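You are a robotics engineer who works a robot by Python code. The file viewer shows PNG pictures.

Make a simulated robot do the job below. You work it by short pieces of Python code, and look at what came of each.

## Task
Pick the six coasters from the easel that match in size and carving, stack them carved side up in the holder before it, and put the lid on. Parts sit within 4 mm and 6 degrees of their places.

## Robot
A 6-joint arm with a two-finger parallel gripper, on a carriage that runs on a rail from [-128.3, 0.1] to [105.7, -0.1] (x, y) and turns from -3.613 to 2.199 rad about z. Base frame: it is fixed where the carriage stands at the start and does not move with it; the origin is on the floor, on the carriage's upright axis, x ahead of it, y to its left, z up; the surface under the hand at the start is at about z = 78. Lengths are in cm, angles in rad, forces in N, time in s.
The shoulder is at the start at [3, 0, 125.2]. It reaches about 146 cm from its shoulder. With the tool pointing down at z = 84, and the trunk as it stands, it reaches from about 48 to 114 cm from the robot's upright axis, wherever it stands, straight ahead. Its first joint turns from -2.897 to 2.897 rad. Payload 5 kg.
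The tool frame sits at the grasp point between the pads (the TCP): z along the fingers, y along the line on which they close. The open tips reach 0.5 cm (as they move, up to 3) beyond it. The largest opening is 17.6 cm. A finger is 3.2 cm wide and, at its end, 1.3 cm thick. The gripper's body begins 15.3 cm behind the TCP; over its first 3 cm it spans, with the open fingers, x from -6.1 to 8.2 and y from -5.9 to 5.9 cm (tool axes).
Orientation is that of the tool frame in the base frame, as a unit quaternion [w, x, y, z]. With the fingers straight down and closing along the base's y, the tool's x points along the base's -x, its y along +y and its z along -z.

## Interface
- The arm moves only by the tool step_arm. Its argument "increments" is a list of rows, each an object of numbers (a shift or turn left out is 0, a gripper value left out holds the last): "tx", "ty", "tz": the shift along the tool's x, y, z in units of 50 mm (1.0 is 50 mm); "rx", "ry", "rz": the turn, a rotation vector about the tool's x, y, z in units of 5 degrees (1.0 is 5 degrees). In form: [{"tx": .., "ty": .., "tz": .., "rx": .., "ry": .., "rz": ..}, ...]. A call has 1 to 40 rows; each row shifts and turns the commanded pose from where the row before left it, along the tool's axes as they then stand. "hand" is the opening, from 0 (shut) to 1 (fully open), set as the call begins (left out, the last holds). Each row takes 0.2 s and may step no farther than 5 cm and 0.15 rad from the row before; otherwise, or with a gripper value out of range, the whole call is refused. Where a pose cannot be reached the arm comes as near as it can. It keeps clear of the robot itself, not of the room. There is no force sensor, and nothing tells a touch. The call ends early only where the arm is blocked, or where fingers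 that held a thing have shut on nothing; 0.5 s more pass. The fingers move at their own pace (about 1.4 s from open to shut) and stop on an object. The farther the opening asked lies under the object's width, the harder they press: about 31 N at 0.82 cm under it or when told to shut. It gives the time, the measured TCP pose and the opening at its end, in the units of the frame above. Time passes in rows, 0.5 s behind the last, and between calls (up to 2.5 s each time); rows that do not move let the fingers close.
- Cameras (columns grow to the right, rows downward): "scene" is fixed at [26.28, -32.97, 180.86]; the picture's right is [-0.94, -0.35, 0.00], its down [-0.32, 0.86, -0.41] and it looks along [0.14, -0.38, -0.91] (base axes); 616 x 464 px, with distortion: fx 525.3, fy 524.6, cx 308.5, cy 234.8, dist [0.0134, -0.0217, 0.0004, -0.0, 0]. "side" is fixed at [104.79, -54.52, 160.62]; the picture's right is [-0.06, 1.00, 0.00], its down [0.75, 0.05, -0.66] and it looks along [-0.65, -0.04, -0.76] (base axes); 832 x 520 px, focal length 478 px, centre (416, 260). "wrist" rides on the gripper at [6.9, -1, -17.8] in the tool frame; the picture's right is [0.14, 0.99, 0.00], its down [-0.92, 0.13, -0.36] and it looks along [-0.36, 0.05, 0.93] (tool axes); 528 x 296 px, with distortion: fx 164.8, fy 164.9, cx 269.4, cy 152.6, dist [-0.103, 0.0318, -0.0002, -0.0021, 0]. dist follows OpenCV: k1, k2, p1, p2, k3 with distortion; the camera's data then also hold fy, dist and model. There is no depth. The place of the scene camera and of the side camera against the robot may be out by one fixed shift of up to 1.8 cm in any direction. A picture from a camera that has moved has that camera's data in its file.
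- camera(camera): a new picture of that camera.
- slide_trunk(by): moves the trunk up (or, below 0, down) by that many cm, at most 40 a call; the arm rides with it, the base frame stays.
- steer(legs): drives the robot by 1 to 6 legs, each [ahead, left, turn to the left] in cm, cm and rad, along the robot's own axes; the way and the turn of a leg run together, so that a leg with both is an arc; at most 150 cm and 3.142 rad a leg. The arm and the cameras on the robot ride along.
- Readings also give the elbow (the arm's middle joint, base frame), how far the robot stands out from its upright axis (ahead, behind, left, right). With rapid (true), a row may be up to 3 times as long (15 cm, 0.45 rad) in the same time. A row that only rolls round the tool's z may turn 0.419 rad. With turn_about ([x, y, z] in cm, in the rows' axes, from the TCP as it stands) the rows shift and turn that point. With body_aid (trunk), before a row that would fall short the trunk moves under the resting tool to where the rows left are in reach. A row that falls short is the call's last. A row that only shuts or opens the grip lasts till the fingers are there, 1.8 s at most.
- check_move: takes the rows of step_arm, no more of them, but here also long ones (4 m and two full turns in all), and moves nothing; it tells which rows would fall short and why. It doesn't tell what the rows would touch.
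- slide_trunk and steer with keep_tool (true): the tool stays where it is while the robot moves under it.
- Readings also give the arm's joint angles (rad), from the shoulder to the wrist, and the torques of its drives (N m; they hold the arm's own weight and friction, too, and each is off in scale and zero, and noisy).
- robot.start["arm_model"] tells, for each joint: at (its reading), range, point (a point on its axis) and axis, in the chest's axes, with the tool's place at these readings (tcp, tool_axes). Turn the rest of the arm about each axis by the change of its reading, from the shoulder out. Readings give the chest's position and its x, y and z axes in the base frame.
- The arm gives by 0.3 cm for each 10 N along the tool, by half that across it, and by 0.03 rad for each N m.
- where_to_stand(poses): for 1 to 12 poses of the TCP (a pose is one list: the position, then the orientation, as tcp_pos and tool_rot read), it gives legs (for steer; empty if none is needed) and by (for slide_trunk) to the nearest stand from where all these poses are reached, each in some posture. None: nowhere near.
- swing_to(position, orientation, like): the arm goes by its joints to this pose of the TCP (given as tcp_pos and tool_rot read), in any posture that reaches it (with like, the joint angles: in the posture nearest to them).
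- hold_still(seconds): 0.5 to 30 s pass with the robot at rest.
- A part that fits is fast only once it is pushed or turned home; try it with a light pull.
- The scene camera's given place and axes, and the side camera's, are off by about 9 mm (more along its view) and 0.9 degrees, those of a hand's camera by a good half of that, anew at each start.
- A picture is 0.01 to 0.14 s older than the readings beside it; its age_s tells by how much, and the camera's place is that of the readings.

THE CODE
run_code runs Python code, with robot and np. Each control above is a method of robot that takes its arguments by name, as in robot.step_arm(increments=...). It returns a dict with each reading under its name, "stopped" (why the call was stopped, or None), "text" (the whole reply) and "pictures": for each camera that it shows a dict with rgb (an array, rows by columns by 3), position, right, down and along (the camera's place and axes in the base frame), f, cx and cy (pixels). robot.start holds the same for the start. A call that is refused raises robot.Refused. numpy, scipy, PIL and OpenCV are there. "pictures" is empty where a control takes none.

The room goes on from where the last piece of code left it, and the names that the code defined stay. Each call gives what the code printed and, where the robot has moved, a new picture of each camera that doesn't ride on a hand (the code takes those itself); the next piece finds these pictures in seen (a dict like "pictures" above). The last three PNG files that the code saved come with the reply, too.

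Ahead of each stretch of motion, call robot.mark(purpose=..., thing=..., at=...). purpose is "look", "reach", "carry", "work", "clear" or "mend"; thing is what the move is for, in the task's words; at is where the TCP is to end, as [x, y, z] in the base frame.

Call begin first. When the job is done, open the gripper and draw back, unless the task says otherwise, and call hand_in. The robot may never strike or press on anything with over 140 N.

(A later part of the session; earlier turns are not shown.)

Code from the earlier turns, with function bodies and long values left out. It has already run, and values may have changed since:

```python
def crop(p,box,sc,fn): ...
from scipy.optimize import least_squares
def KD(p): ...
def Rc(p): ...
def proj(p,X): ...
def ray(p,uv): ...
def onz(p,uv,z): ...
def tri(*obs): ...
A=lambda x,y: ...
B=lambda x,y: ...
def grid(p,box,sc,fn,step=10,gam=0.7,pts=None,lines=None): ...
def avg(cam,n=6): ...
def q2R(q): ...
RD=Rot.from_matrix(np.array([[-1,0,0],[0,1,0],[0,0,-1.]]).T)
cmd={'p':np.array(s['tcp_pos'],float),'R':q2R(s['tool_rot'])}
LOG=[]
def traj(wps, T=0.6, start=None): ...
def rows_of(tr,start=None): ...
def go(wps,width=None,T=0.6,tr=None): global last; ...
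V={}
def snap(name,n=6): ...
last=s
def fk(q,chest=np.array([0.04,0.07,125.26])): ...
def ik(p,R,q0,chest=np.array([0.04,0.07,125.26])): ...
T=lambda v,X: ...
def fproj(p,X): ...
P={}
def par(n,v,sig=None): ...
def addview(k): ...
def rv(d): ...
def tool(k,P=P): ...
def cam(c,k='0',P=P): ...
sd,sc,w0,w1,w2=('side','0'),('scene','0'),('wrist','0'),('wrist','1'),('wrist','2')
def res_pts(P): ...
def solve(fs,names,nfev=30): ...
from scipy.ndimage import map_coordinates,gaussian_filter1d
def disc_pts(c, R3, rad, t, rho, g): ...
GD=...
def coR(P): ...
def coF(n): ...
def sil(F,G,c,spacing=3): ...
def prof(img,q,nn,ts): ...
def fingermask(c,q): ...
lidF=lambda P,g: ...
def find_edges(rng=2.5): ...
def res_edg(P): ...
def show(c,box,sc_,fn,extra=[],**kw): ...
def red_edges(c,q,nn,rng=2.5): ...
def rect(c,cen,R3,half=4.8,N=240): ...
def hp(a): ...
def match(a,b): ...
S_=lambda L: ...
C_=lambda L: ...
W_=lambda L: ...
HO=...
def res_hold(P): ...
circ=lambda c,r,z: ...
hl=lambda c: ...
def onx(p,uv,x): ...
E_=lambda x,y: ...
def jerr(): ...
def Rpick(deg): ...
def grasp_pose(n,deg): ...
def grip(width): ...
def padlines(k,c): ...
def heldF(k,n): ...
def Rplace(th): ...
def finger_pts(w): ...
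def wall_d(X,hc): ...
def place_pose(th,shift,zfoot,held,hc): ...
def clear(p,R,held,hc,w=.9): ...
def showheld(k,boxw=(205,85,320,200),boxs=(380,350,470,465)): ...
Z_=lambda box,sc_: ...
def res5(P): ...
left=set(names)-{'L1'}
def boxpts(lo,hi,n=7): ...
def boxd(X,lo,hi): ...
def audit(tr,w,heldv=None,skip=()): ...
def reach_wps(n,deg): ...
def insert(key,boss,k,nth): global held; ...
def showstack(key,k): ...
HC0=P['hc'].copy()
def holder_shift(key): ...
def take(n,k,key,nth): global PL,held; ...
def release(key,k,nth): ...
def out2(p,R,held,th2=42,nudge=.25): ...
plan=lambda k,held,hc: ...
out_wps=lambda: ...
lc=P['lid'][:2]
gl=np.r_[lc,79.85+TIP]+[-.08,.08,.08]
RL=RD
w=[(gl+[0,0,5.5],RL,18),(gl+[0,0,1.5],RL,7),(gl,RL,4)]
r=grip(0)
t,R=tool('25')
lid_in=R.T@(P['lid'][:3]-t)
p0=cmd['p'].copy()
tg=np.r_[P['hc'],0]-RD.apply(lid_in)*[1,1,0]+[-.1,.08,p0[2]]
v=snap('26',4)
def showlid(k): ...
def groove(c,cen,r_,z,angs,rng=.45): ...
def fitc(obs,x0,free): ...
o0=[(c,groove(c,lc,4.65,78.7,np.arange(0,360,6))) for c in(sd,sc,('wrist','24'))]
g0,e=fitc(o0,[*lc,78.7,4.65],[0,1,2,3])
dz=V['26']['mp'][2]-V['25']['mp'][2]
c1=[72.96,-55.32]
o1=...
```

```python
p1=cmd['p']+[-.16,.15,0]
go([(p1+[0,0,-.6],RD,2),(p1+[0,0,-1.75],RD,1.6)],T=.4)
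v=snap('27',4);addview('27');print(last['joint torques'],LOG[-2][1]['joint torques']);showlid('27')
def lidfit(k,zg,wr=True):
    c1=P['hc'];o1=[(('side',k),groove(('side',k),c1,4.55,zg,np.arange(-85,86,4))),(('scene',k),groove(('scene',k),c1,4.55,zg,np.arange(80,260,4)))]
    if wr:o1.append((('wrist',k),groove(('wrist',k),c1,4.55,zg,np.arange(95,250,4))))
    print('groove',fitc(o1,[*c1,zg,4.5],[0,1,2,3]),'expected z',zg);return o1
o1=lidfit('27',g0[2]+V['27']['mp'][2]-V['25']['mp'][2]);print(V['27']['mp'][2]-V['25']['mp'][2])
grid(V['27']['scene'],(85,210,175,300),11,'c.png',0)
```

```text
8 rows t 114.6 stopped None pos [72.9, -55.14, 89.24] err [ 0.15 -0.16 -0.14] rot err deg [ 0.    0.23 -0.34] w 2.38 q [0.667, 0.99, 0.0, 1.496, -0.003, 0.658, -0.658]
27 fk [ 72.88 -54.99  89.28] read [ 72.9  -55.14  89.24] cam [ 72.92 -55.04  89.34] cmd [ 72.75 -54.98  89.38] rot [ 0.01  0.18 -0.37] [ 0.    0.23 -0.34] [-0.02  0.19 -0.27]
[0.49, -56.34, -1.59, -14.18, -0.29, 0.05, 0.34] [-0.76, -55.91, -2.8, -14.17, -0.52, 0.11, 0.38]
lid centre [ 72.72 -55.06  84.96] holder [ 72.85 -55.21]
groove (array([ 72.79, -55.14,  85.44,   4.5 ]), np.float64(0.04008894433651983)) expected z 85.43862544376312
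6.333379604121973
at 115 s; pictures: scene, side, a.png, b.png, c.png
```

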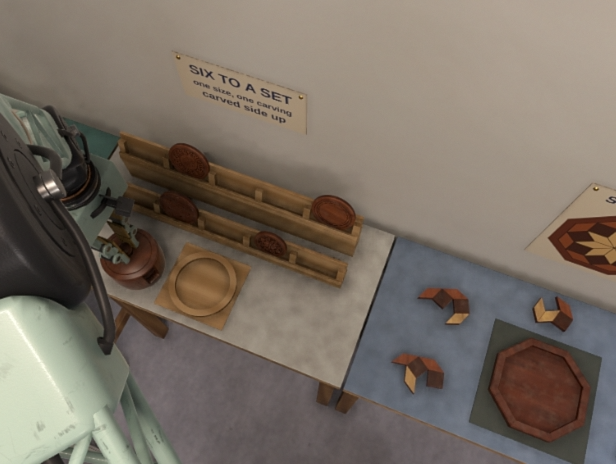

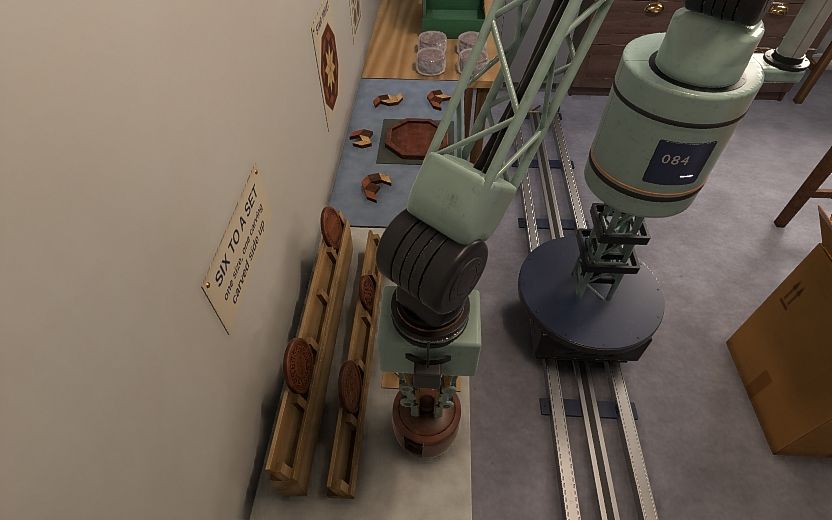

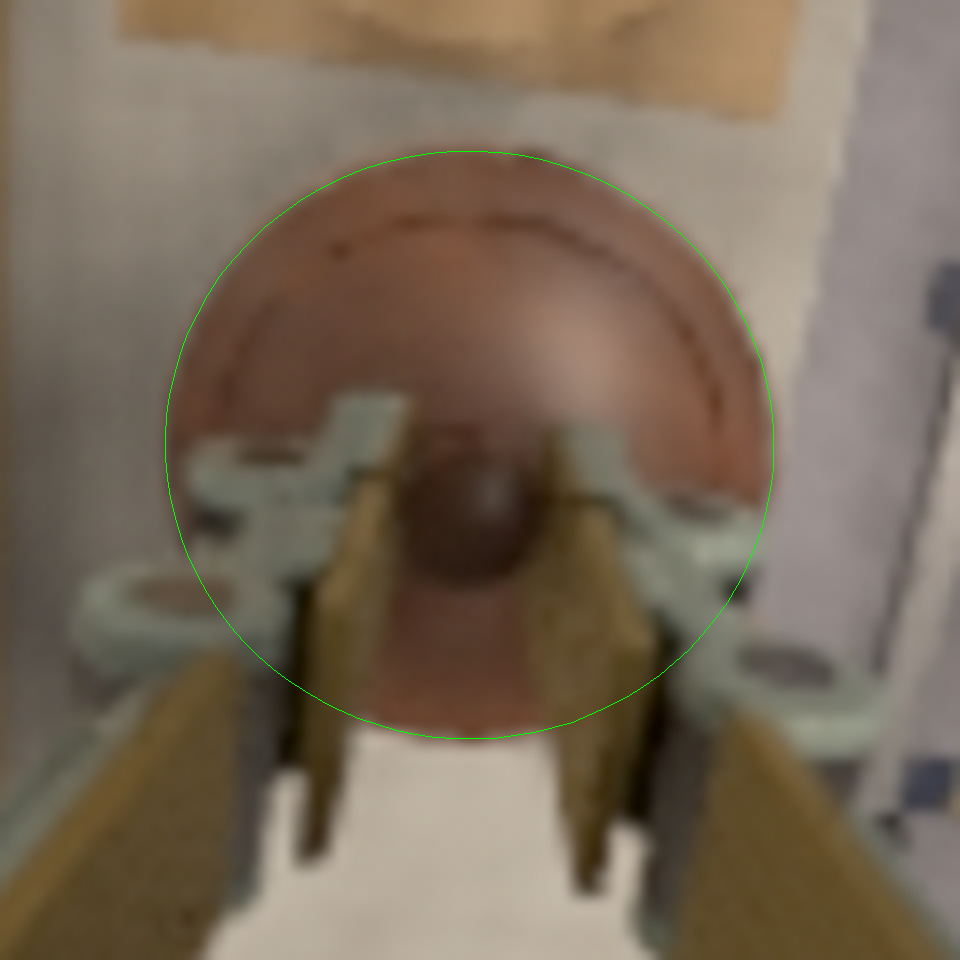

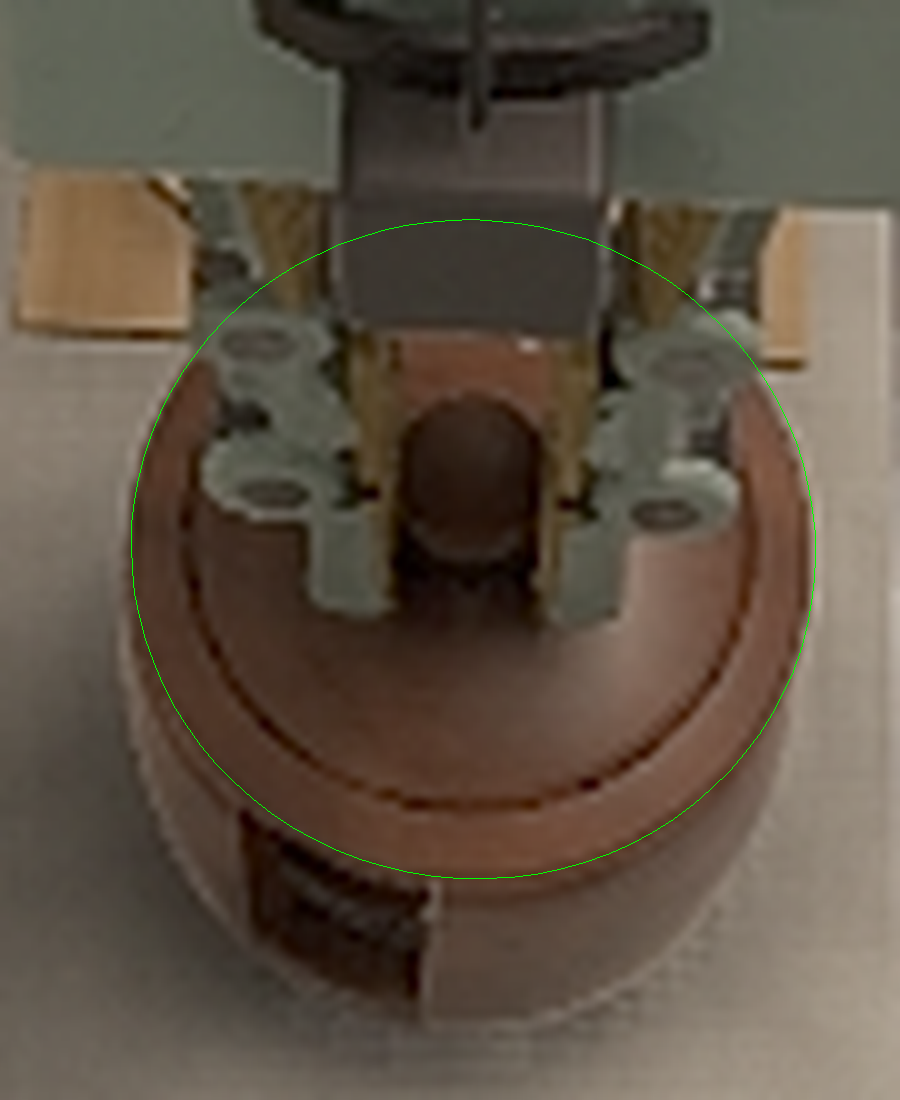

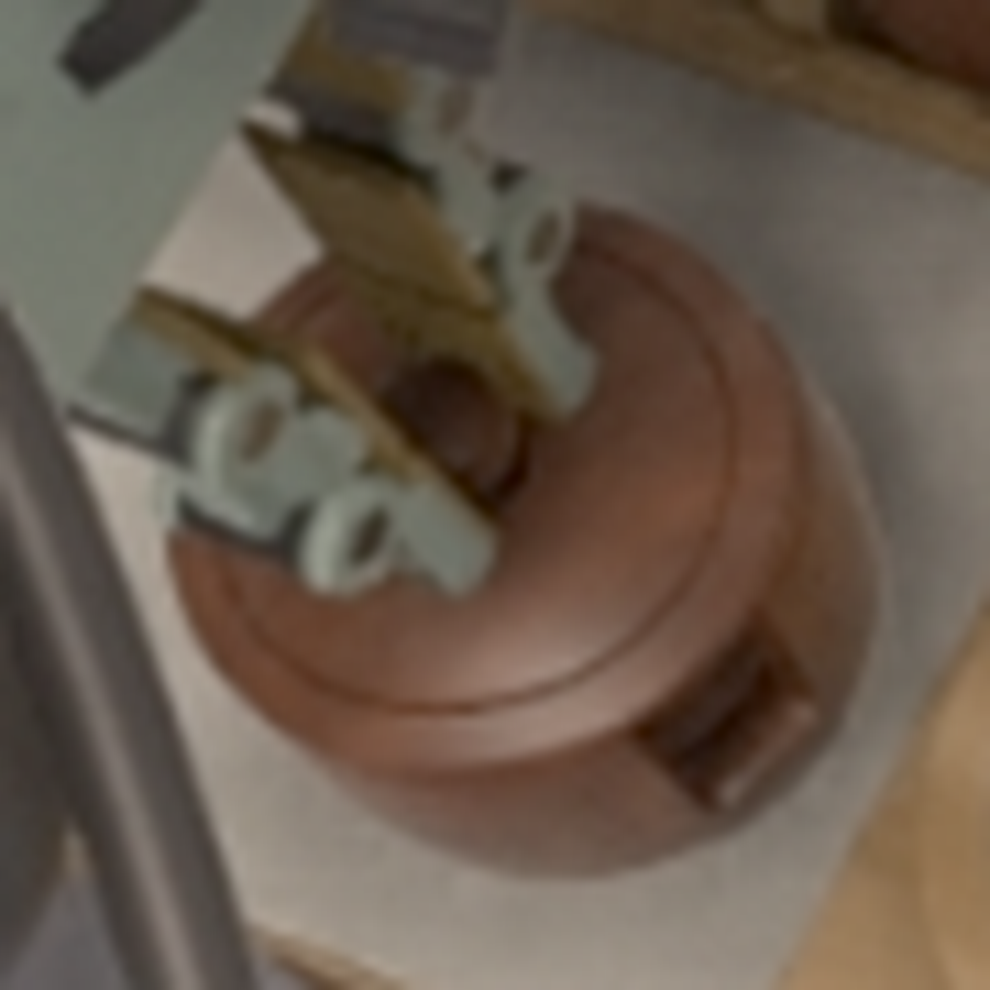

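```python
p2=cmd['p']+[.03,-.05,-.45]
robot.mark(purpose='work',thing='lid pressed home on the holder',at=p2.tolist())
go([(p2,RD,1.0)],T=.2)
v=snap('28',4);addview('28');print(last['joint torques'],LOG[-2][1]['joint torques']);showlid('28')
o1=lidfit('28',g0[2]+V['28']['mp'][2]-V['25']['mp'][2]);print(V['28']['mp'][2]-V['25']['mp'][2])
grid(V['28']['scene'],(85,210,175,300),11,'c.png',0)
```

```text
4 rows t 115.5 stopped None pos [72.91, -55.14, 89.23] err [ 0.13 -0.11  0.3 ] rot err deg [ 0.    0.23 -0.34] w 2.38 q [0.667, 0.991, 0.0, 1.492, -0.003, 0.661, -0.66]
28 fk [ 72.99 -55.08  89.32] read [ 72.91 -55.14  89.23] cam [ 72.92 -55.05  89.33] cmd [ 72.78 -55.03  88.93] rot [ 0.01  0.18 -0.26] [ 0.    0.23 -0.34] [ 0.05  0.23 -0.25]
[0.94, -51.21, -1.44, -13.05, -0.52, -2.11, 0.36] [0.49, -56.34, -1.59, -14.18, -0.29, 0.05, 0.34]
lid centre [ 72.76 -55.09  84.97] holder [ 72.85 -55.21]
groove (array([ 72.8 , -55.15,  85.4 ,   4.49]), np.float64(0.03799583018440252)) expected z 85.44751308235486
6.342267242713717
at 116 s; pictures: scene, side, a.png, b.png, c.png
```

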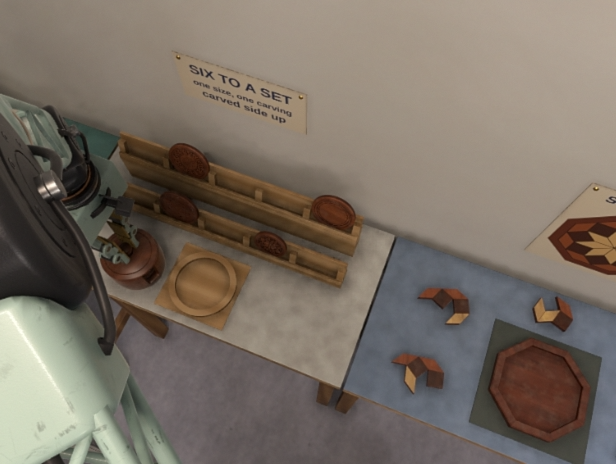

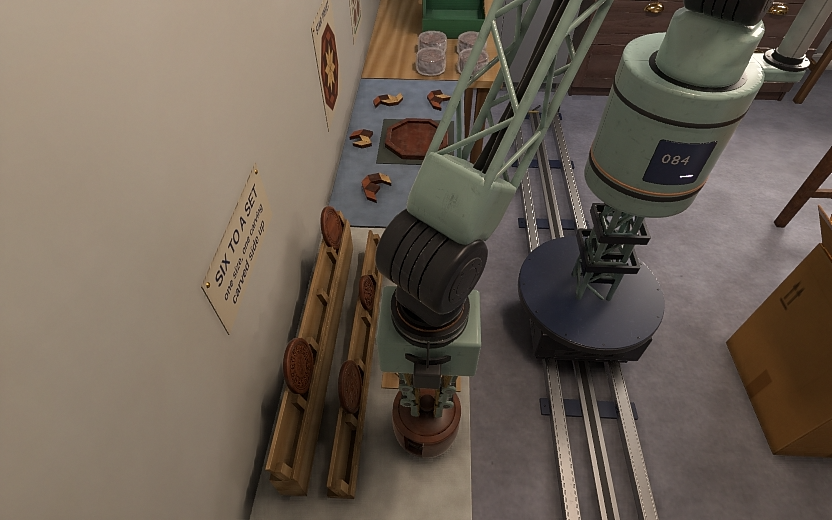

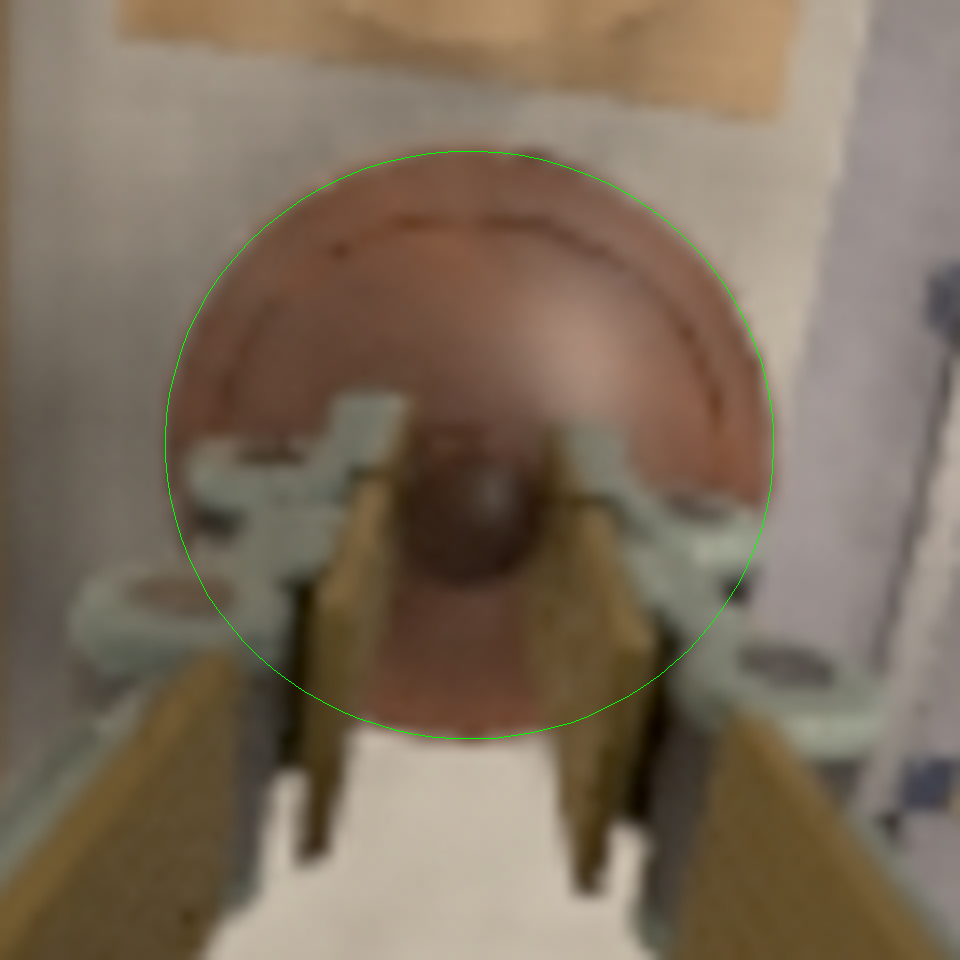

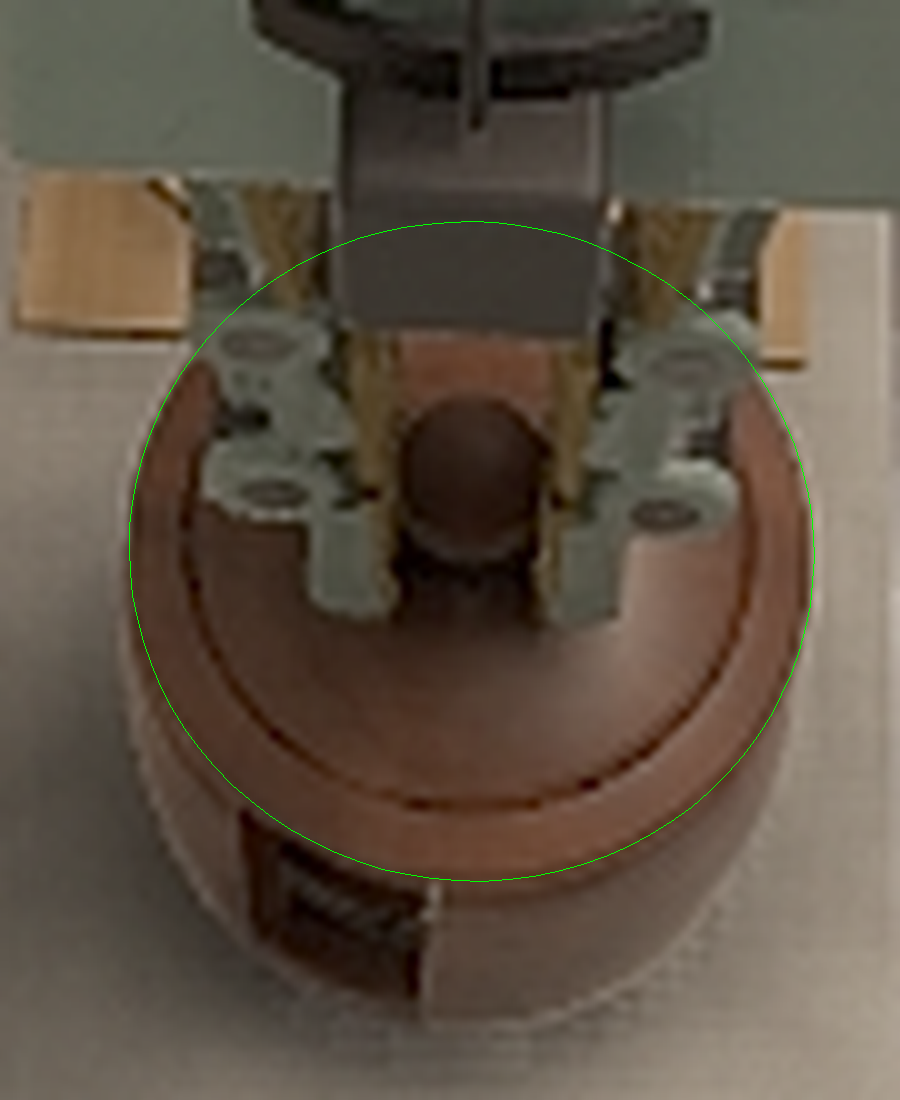

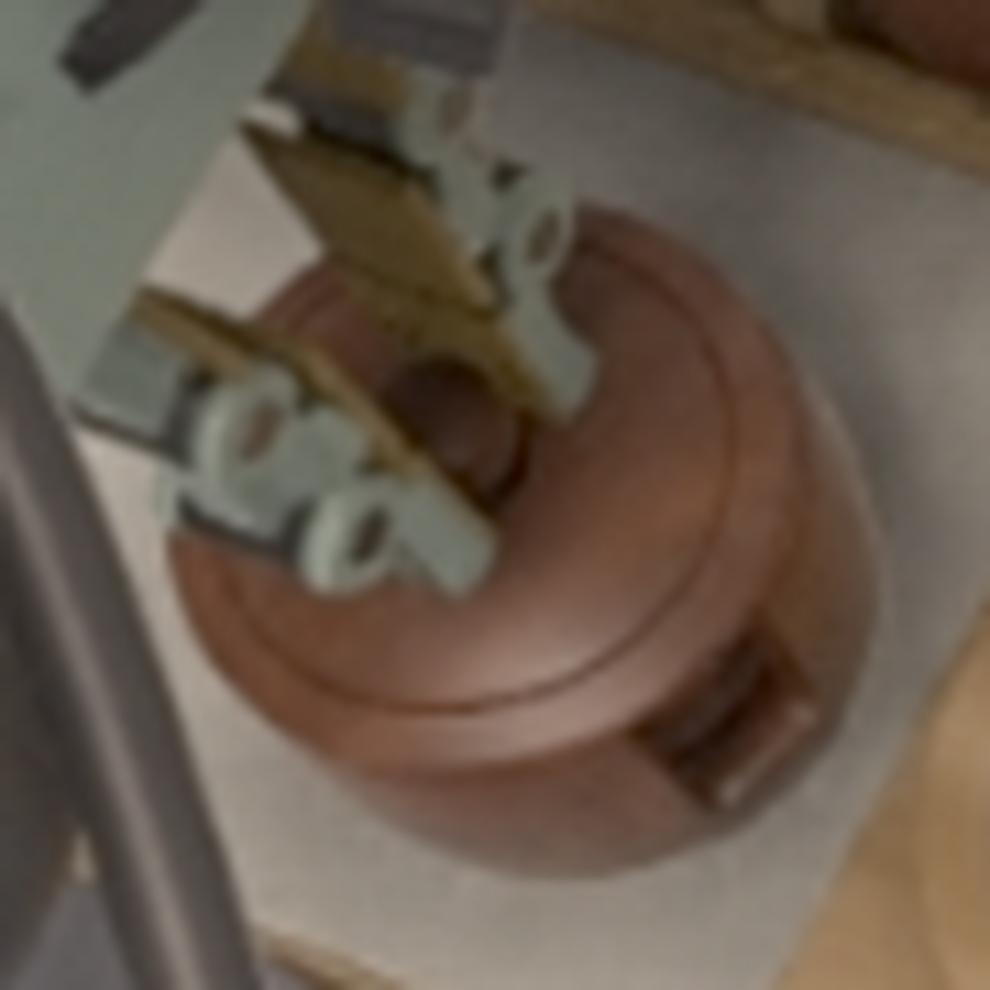

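```python
pe=cmd['p']+[-10,1,16]
robot.mark(purpose='clear',thing='lid on the holder',at=pe.tolist())
r=go(None,width=4.8,tr=[(cmd['p']+[0,0,.4],RD),(cmd['p']+[0,0,.4],RD)]);assert r['width']>3.2
go([(cmd['p']+[0,0,4],RD,8),(pe,RD,16)])
v=snap('29',4);addview('29')
c1=P['hc'];o1=[((c,'29'),groove((c,'29'),c1,4.55,85.42,np.arange(0,360,5) if c=='side' else np.arange(80,260,4))) for c in('side',)]
print(fitc(o1,[*c1,85.42,4.5],[0,1,3]))
grid(v['side'],(250,195,480,505),4,'a.png',0,lines=[sil(coF(n),GD,sd,1)[1] for n in left])
grid(v['side'],(380,360,470,465),10,'b.png',0)
grid(v['wrist'],(200,90,340,220),7,'c.png',0)
```

```text
2 rows t 116.1 stopped None pos [72.94, -55.11, 89.15] err [ 0.16 -0.08 -0.18] rot err deg [ 0.    0.23 -0.34] w 4.83 q [0.667, 0.991, 0.0, 1.494, -0.003, 0.66, -0.66]
11 rows t 118.8 stopped None pos [62.91, -54.2, 104.9] err [ 0.13 -0.17 -0.03] rot err deg [ 0.    0.11 -0.34] w 4.83 q [0.735, 0.726, 0.0, 1.7, -0.002, 0.716, -0.728]
29 fk [ 62.9  -54.1  104.99] read [ 62.91 -54.2  104.9 ] cam [ 62.9  -54.25 104.95] cmd [ 62.78 -54.03 104.93] rot [-0.04  0.07 -0.31] [ 0.    0.11 -0.34] [-0.06  0.08 -0.19]
(array([ 72.8 , -55.11,  85.42,   4.48]), np.float64(0.05786505849054046))
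at 119 s; pictures: scene, side, a.png, b.png, c.png
```

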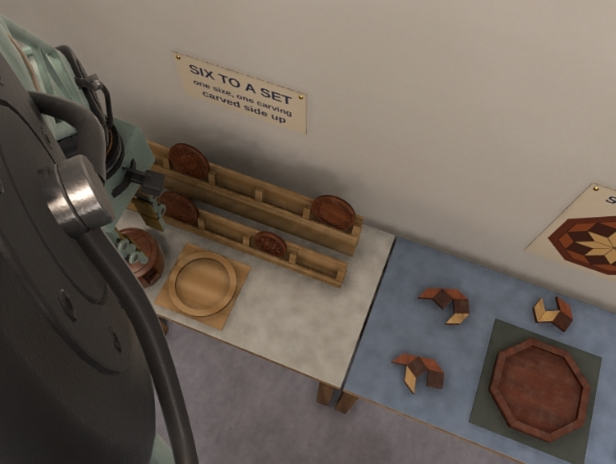

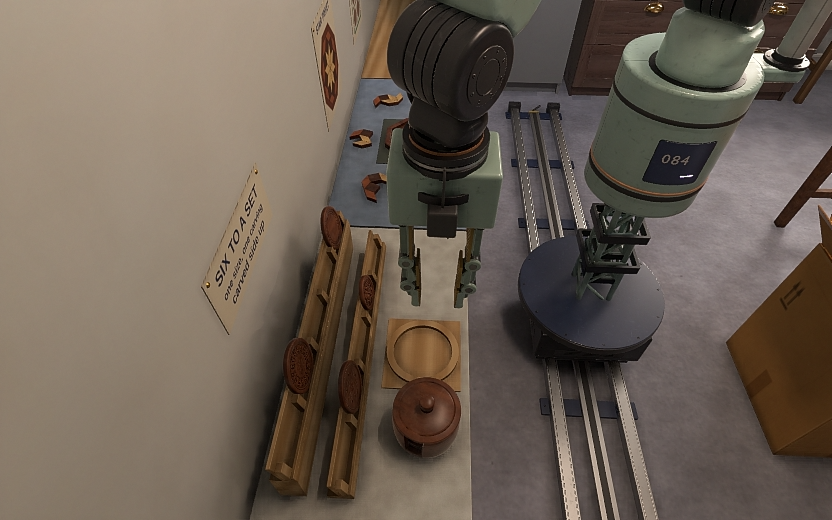

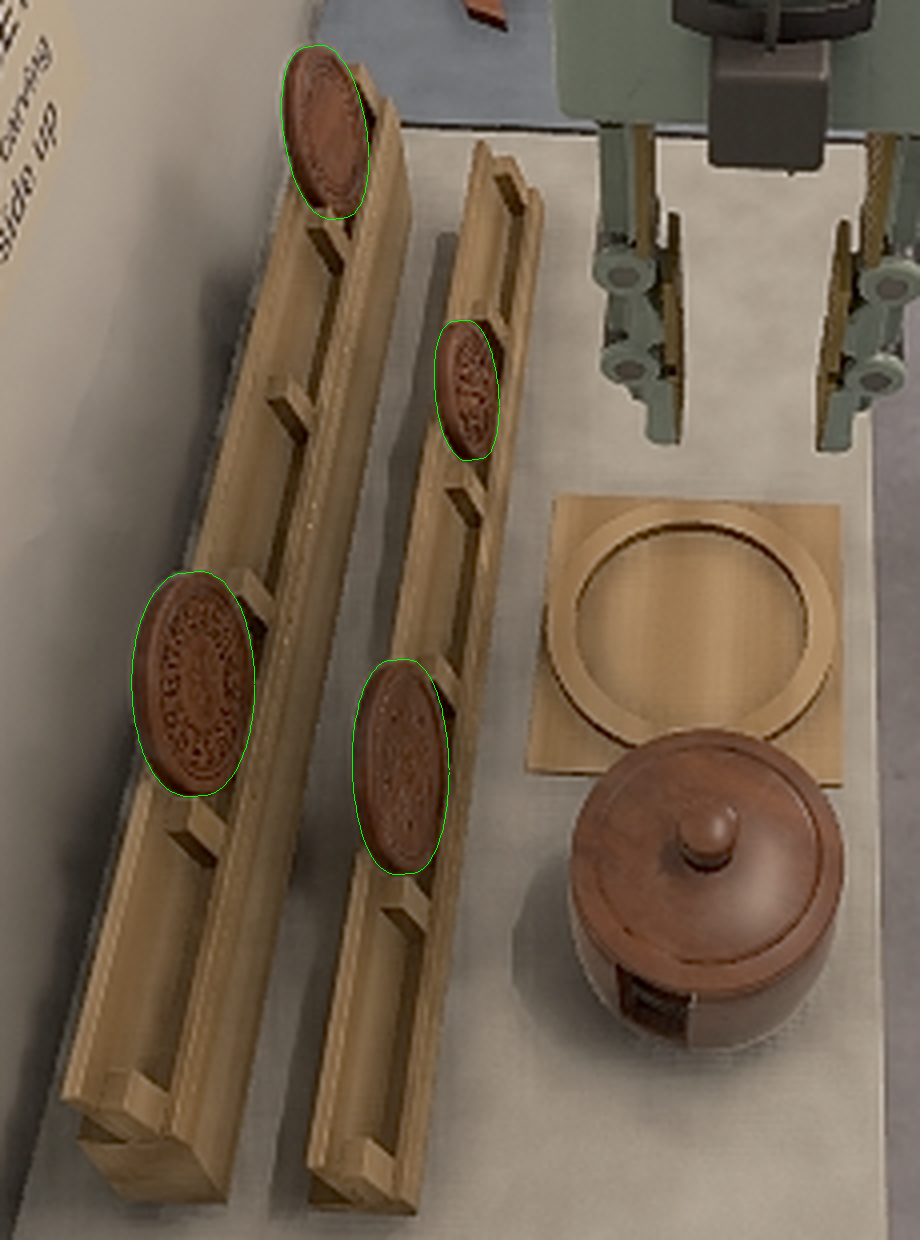

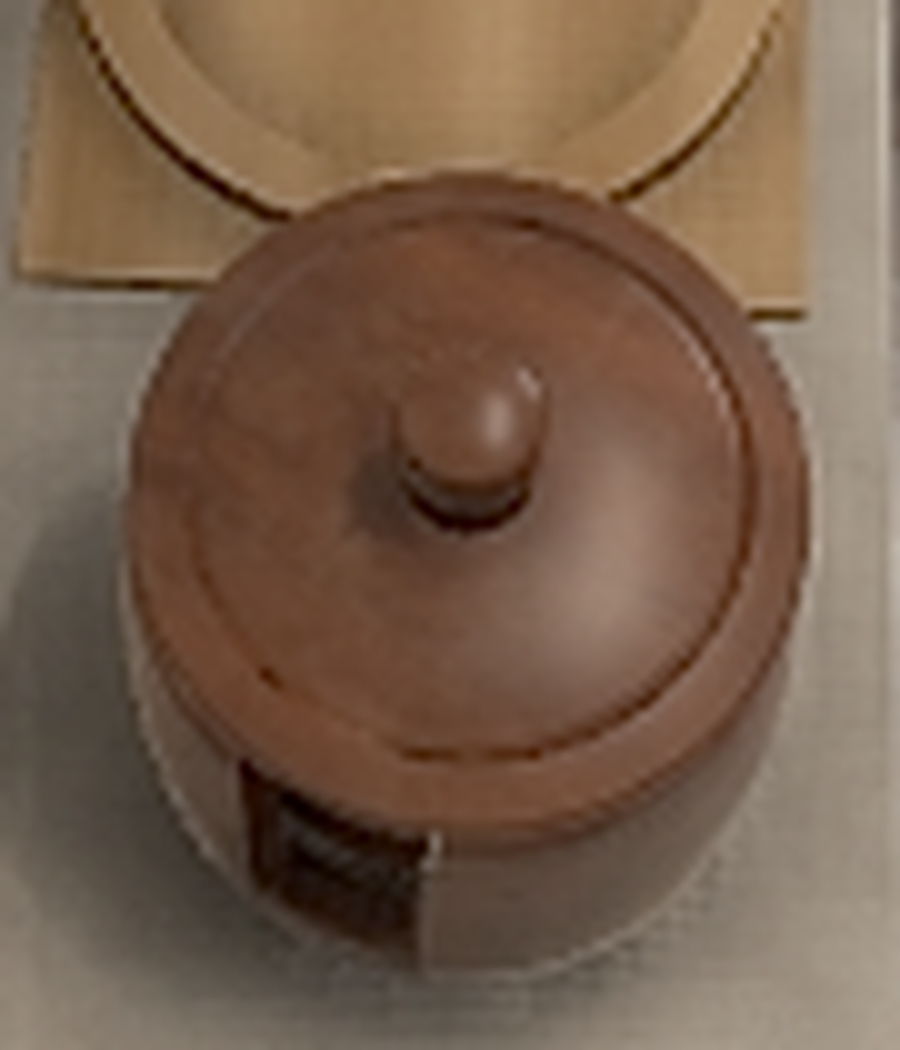

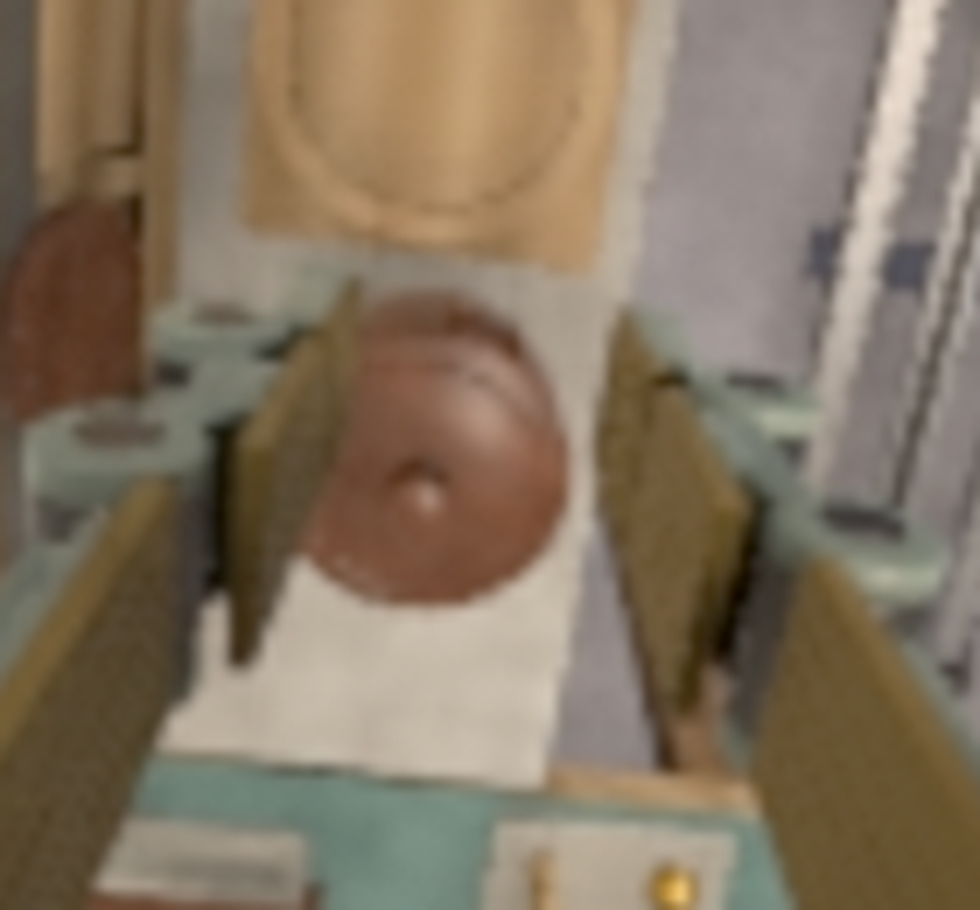

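Request:
hand_in()

```text
Handed in.
```

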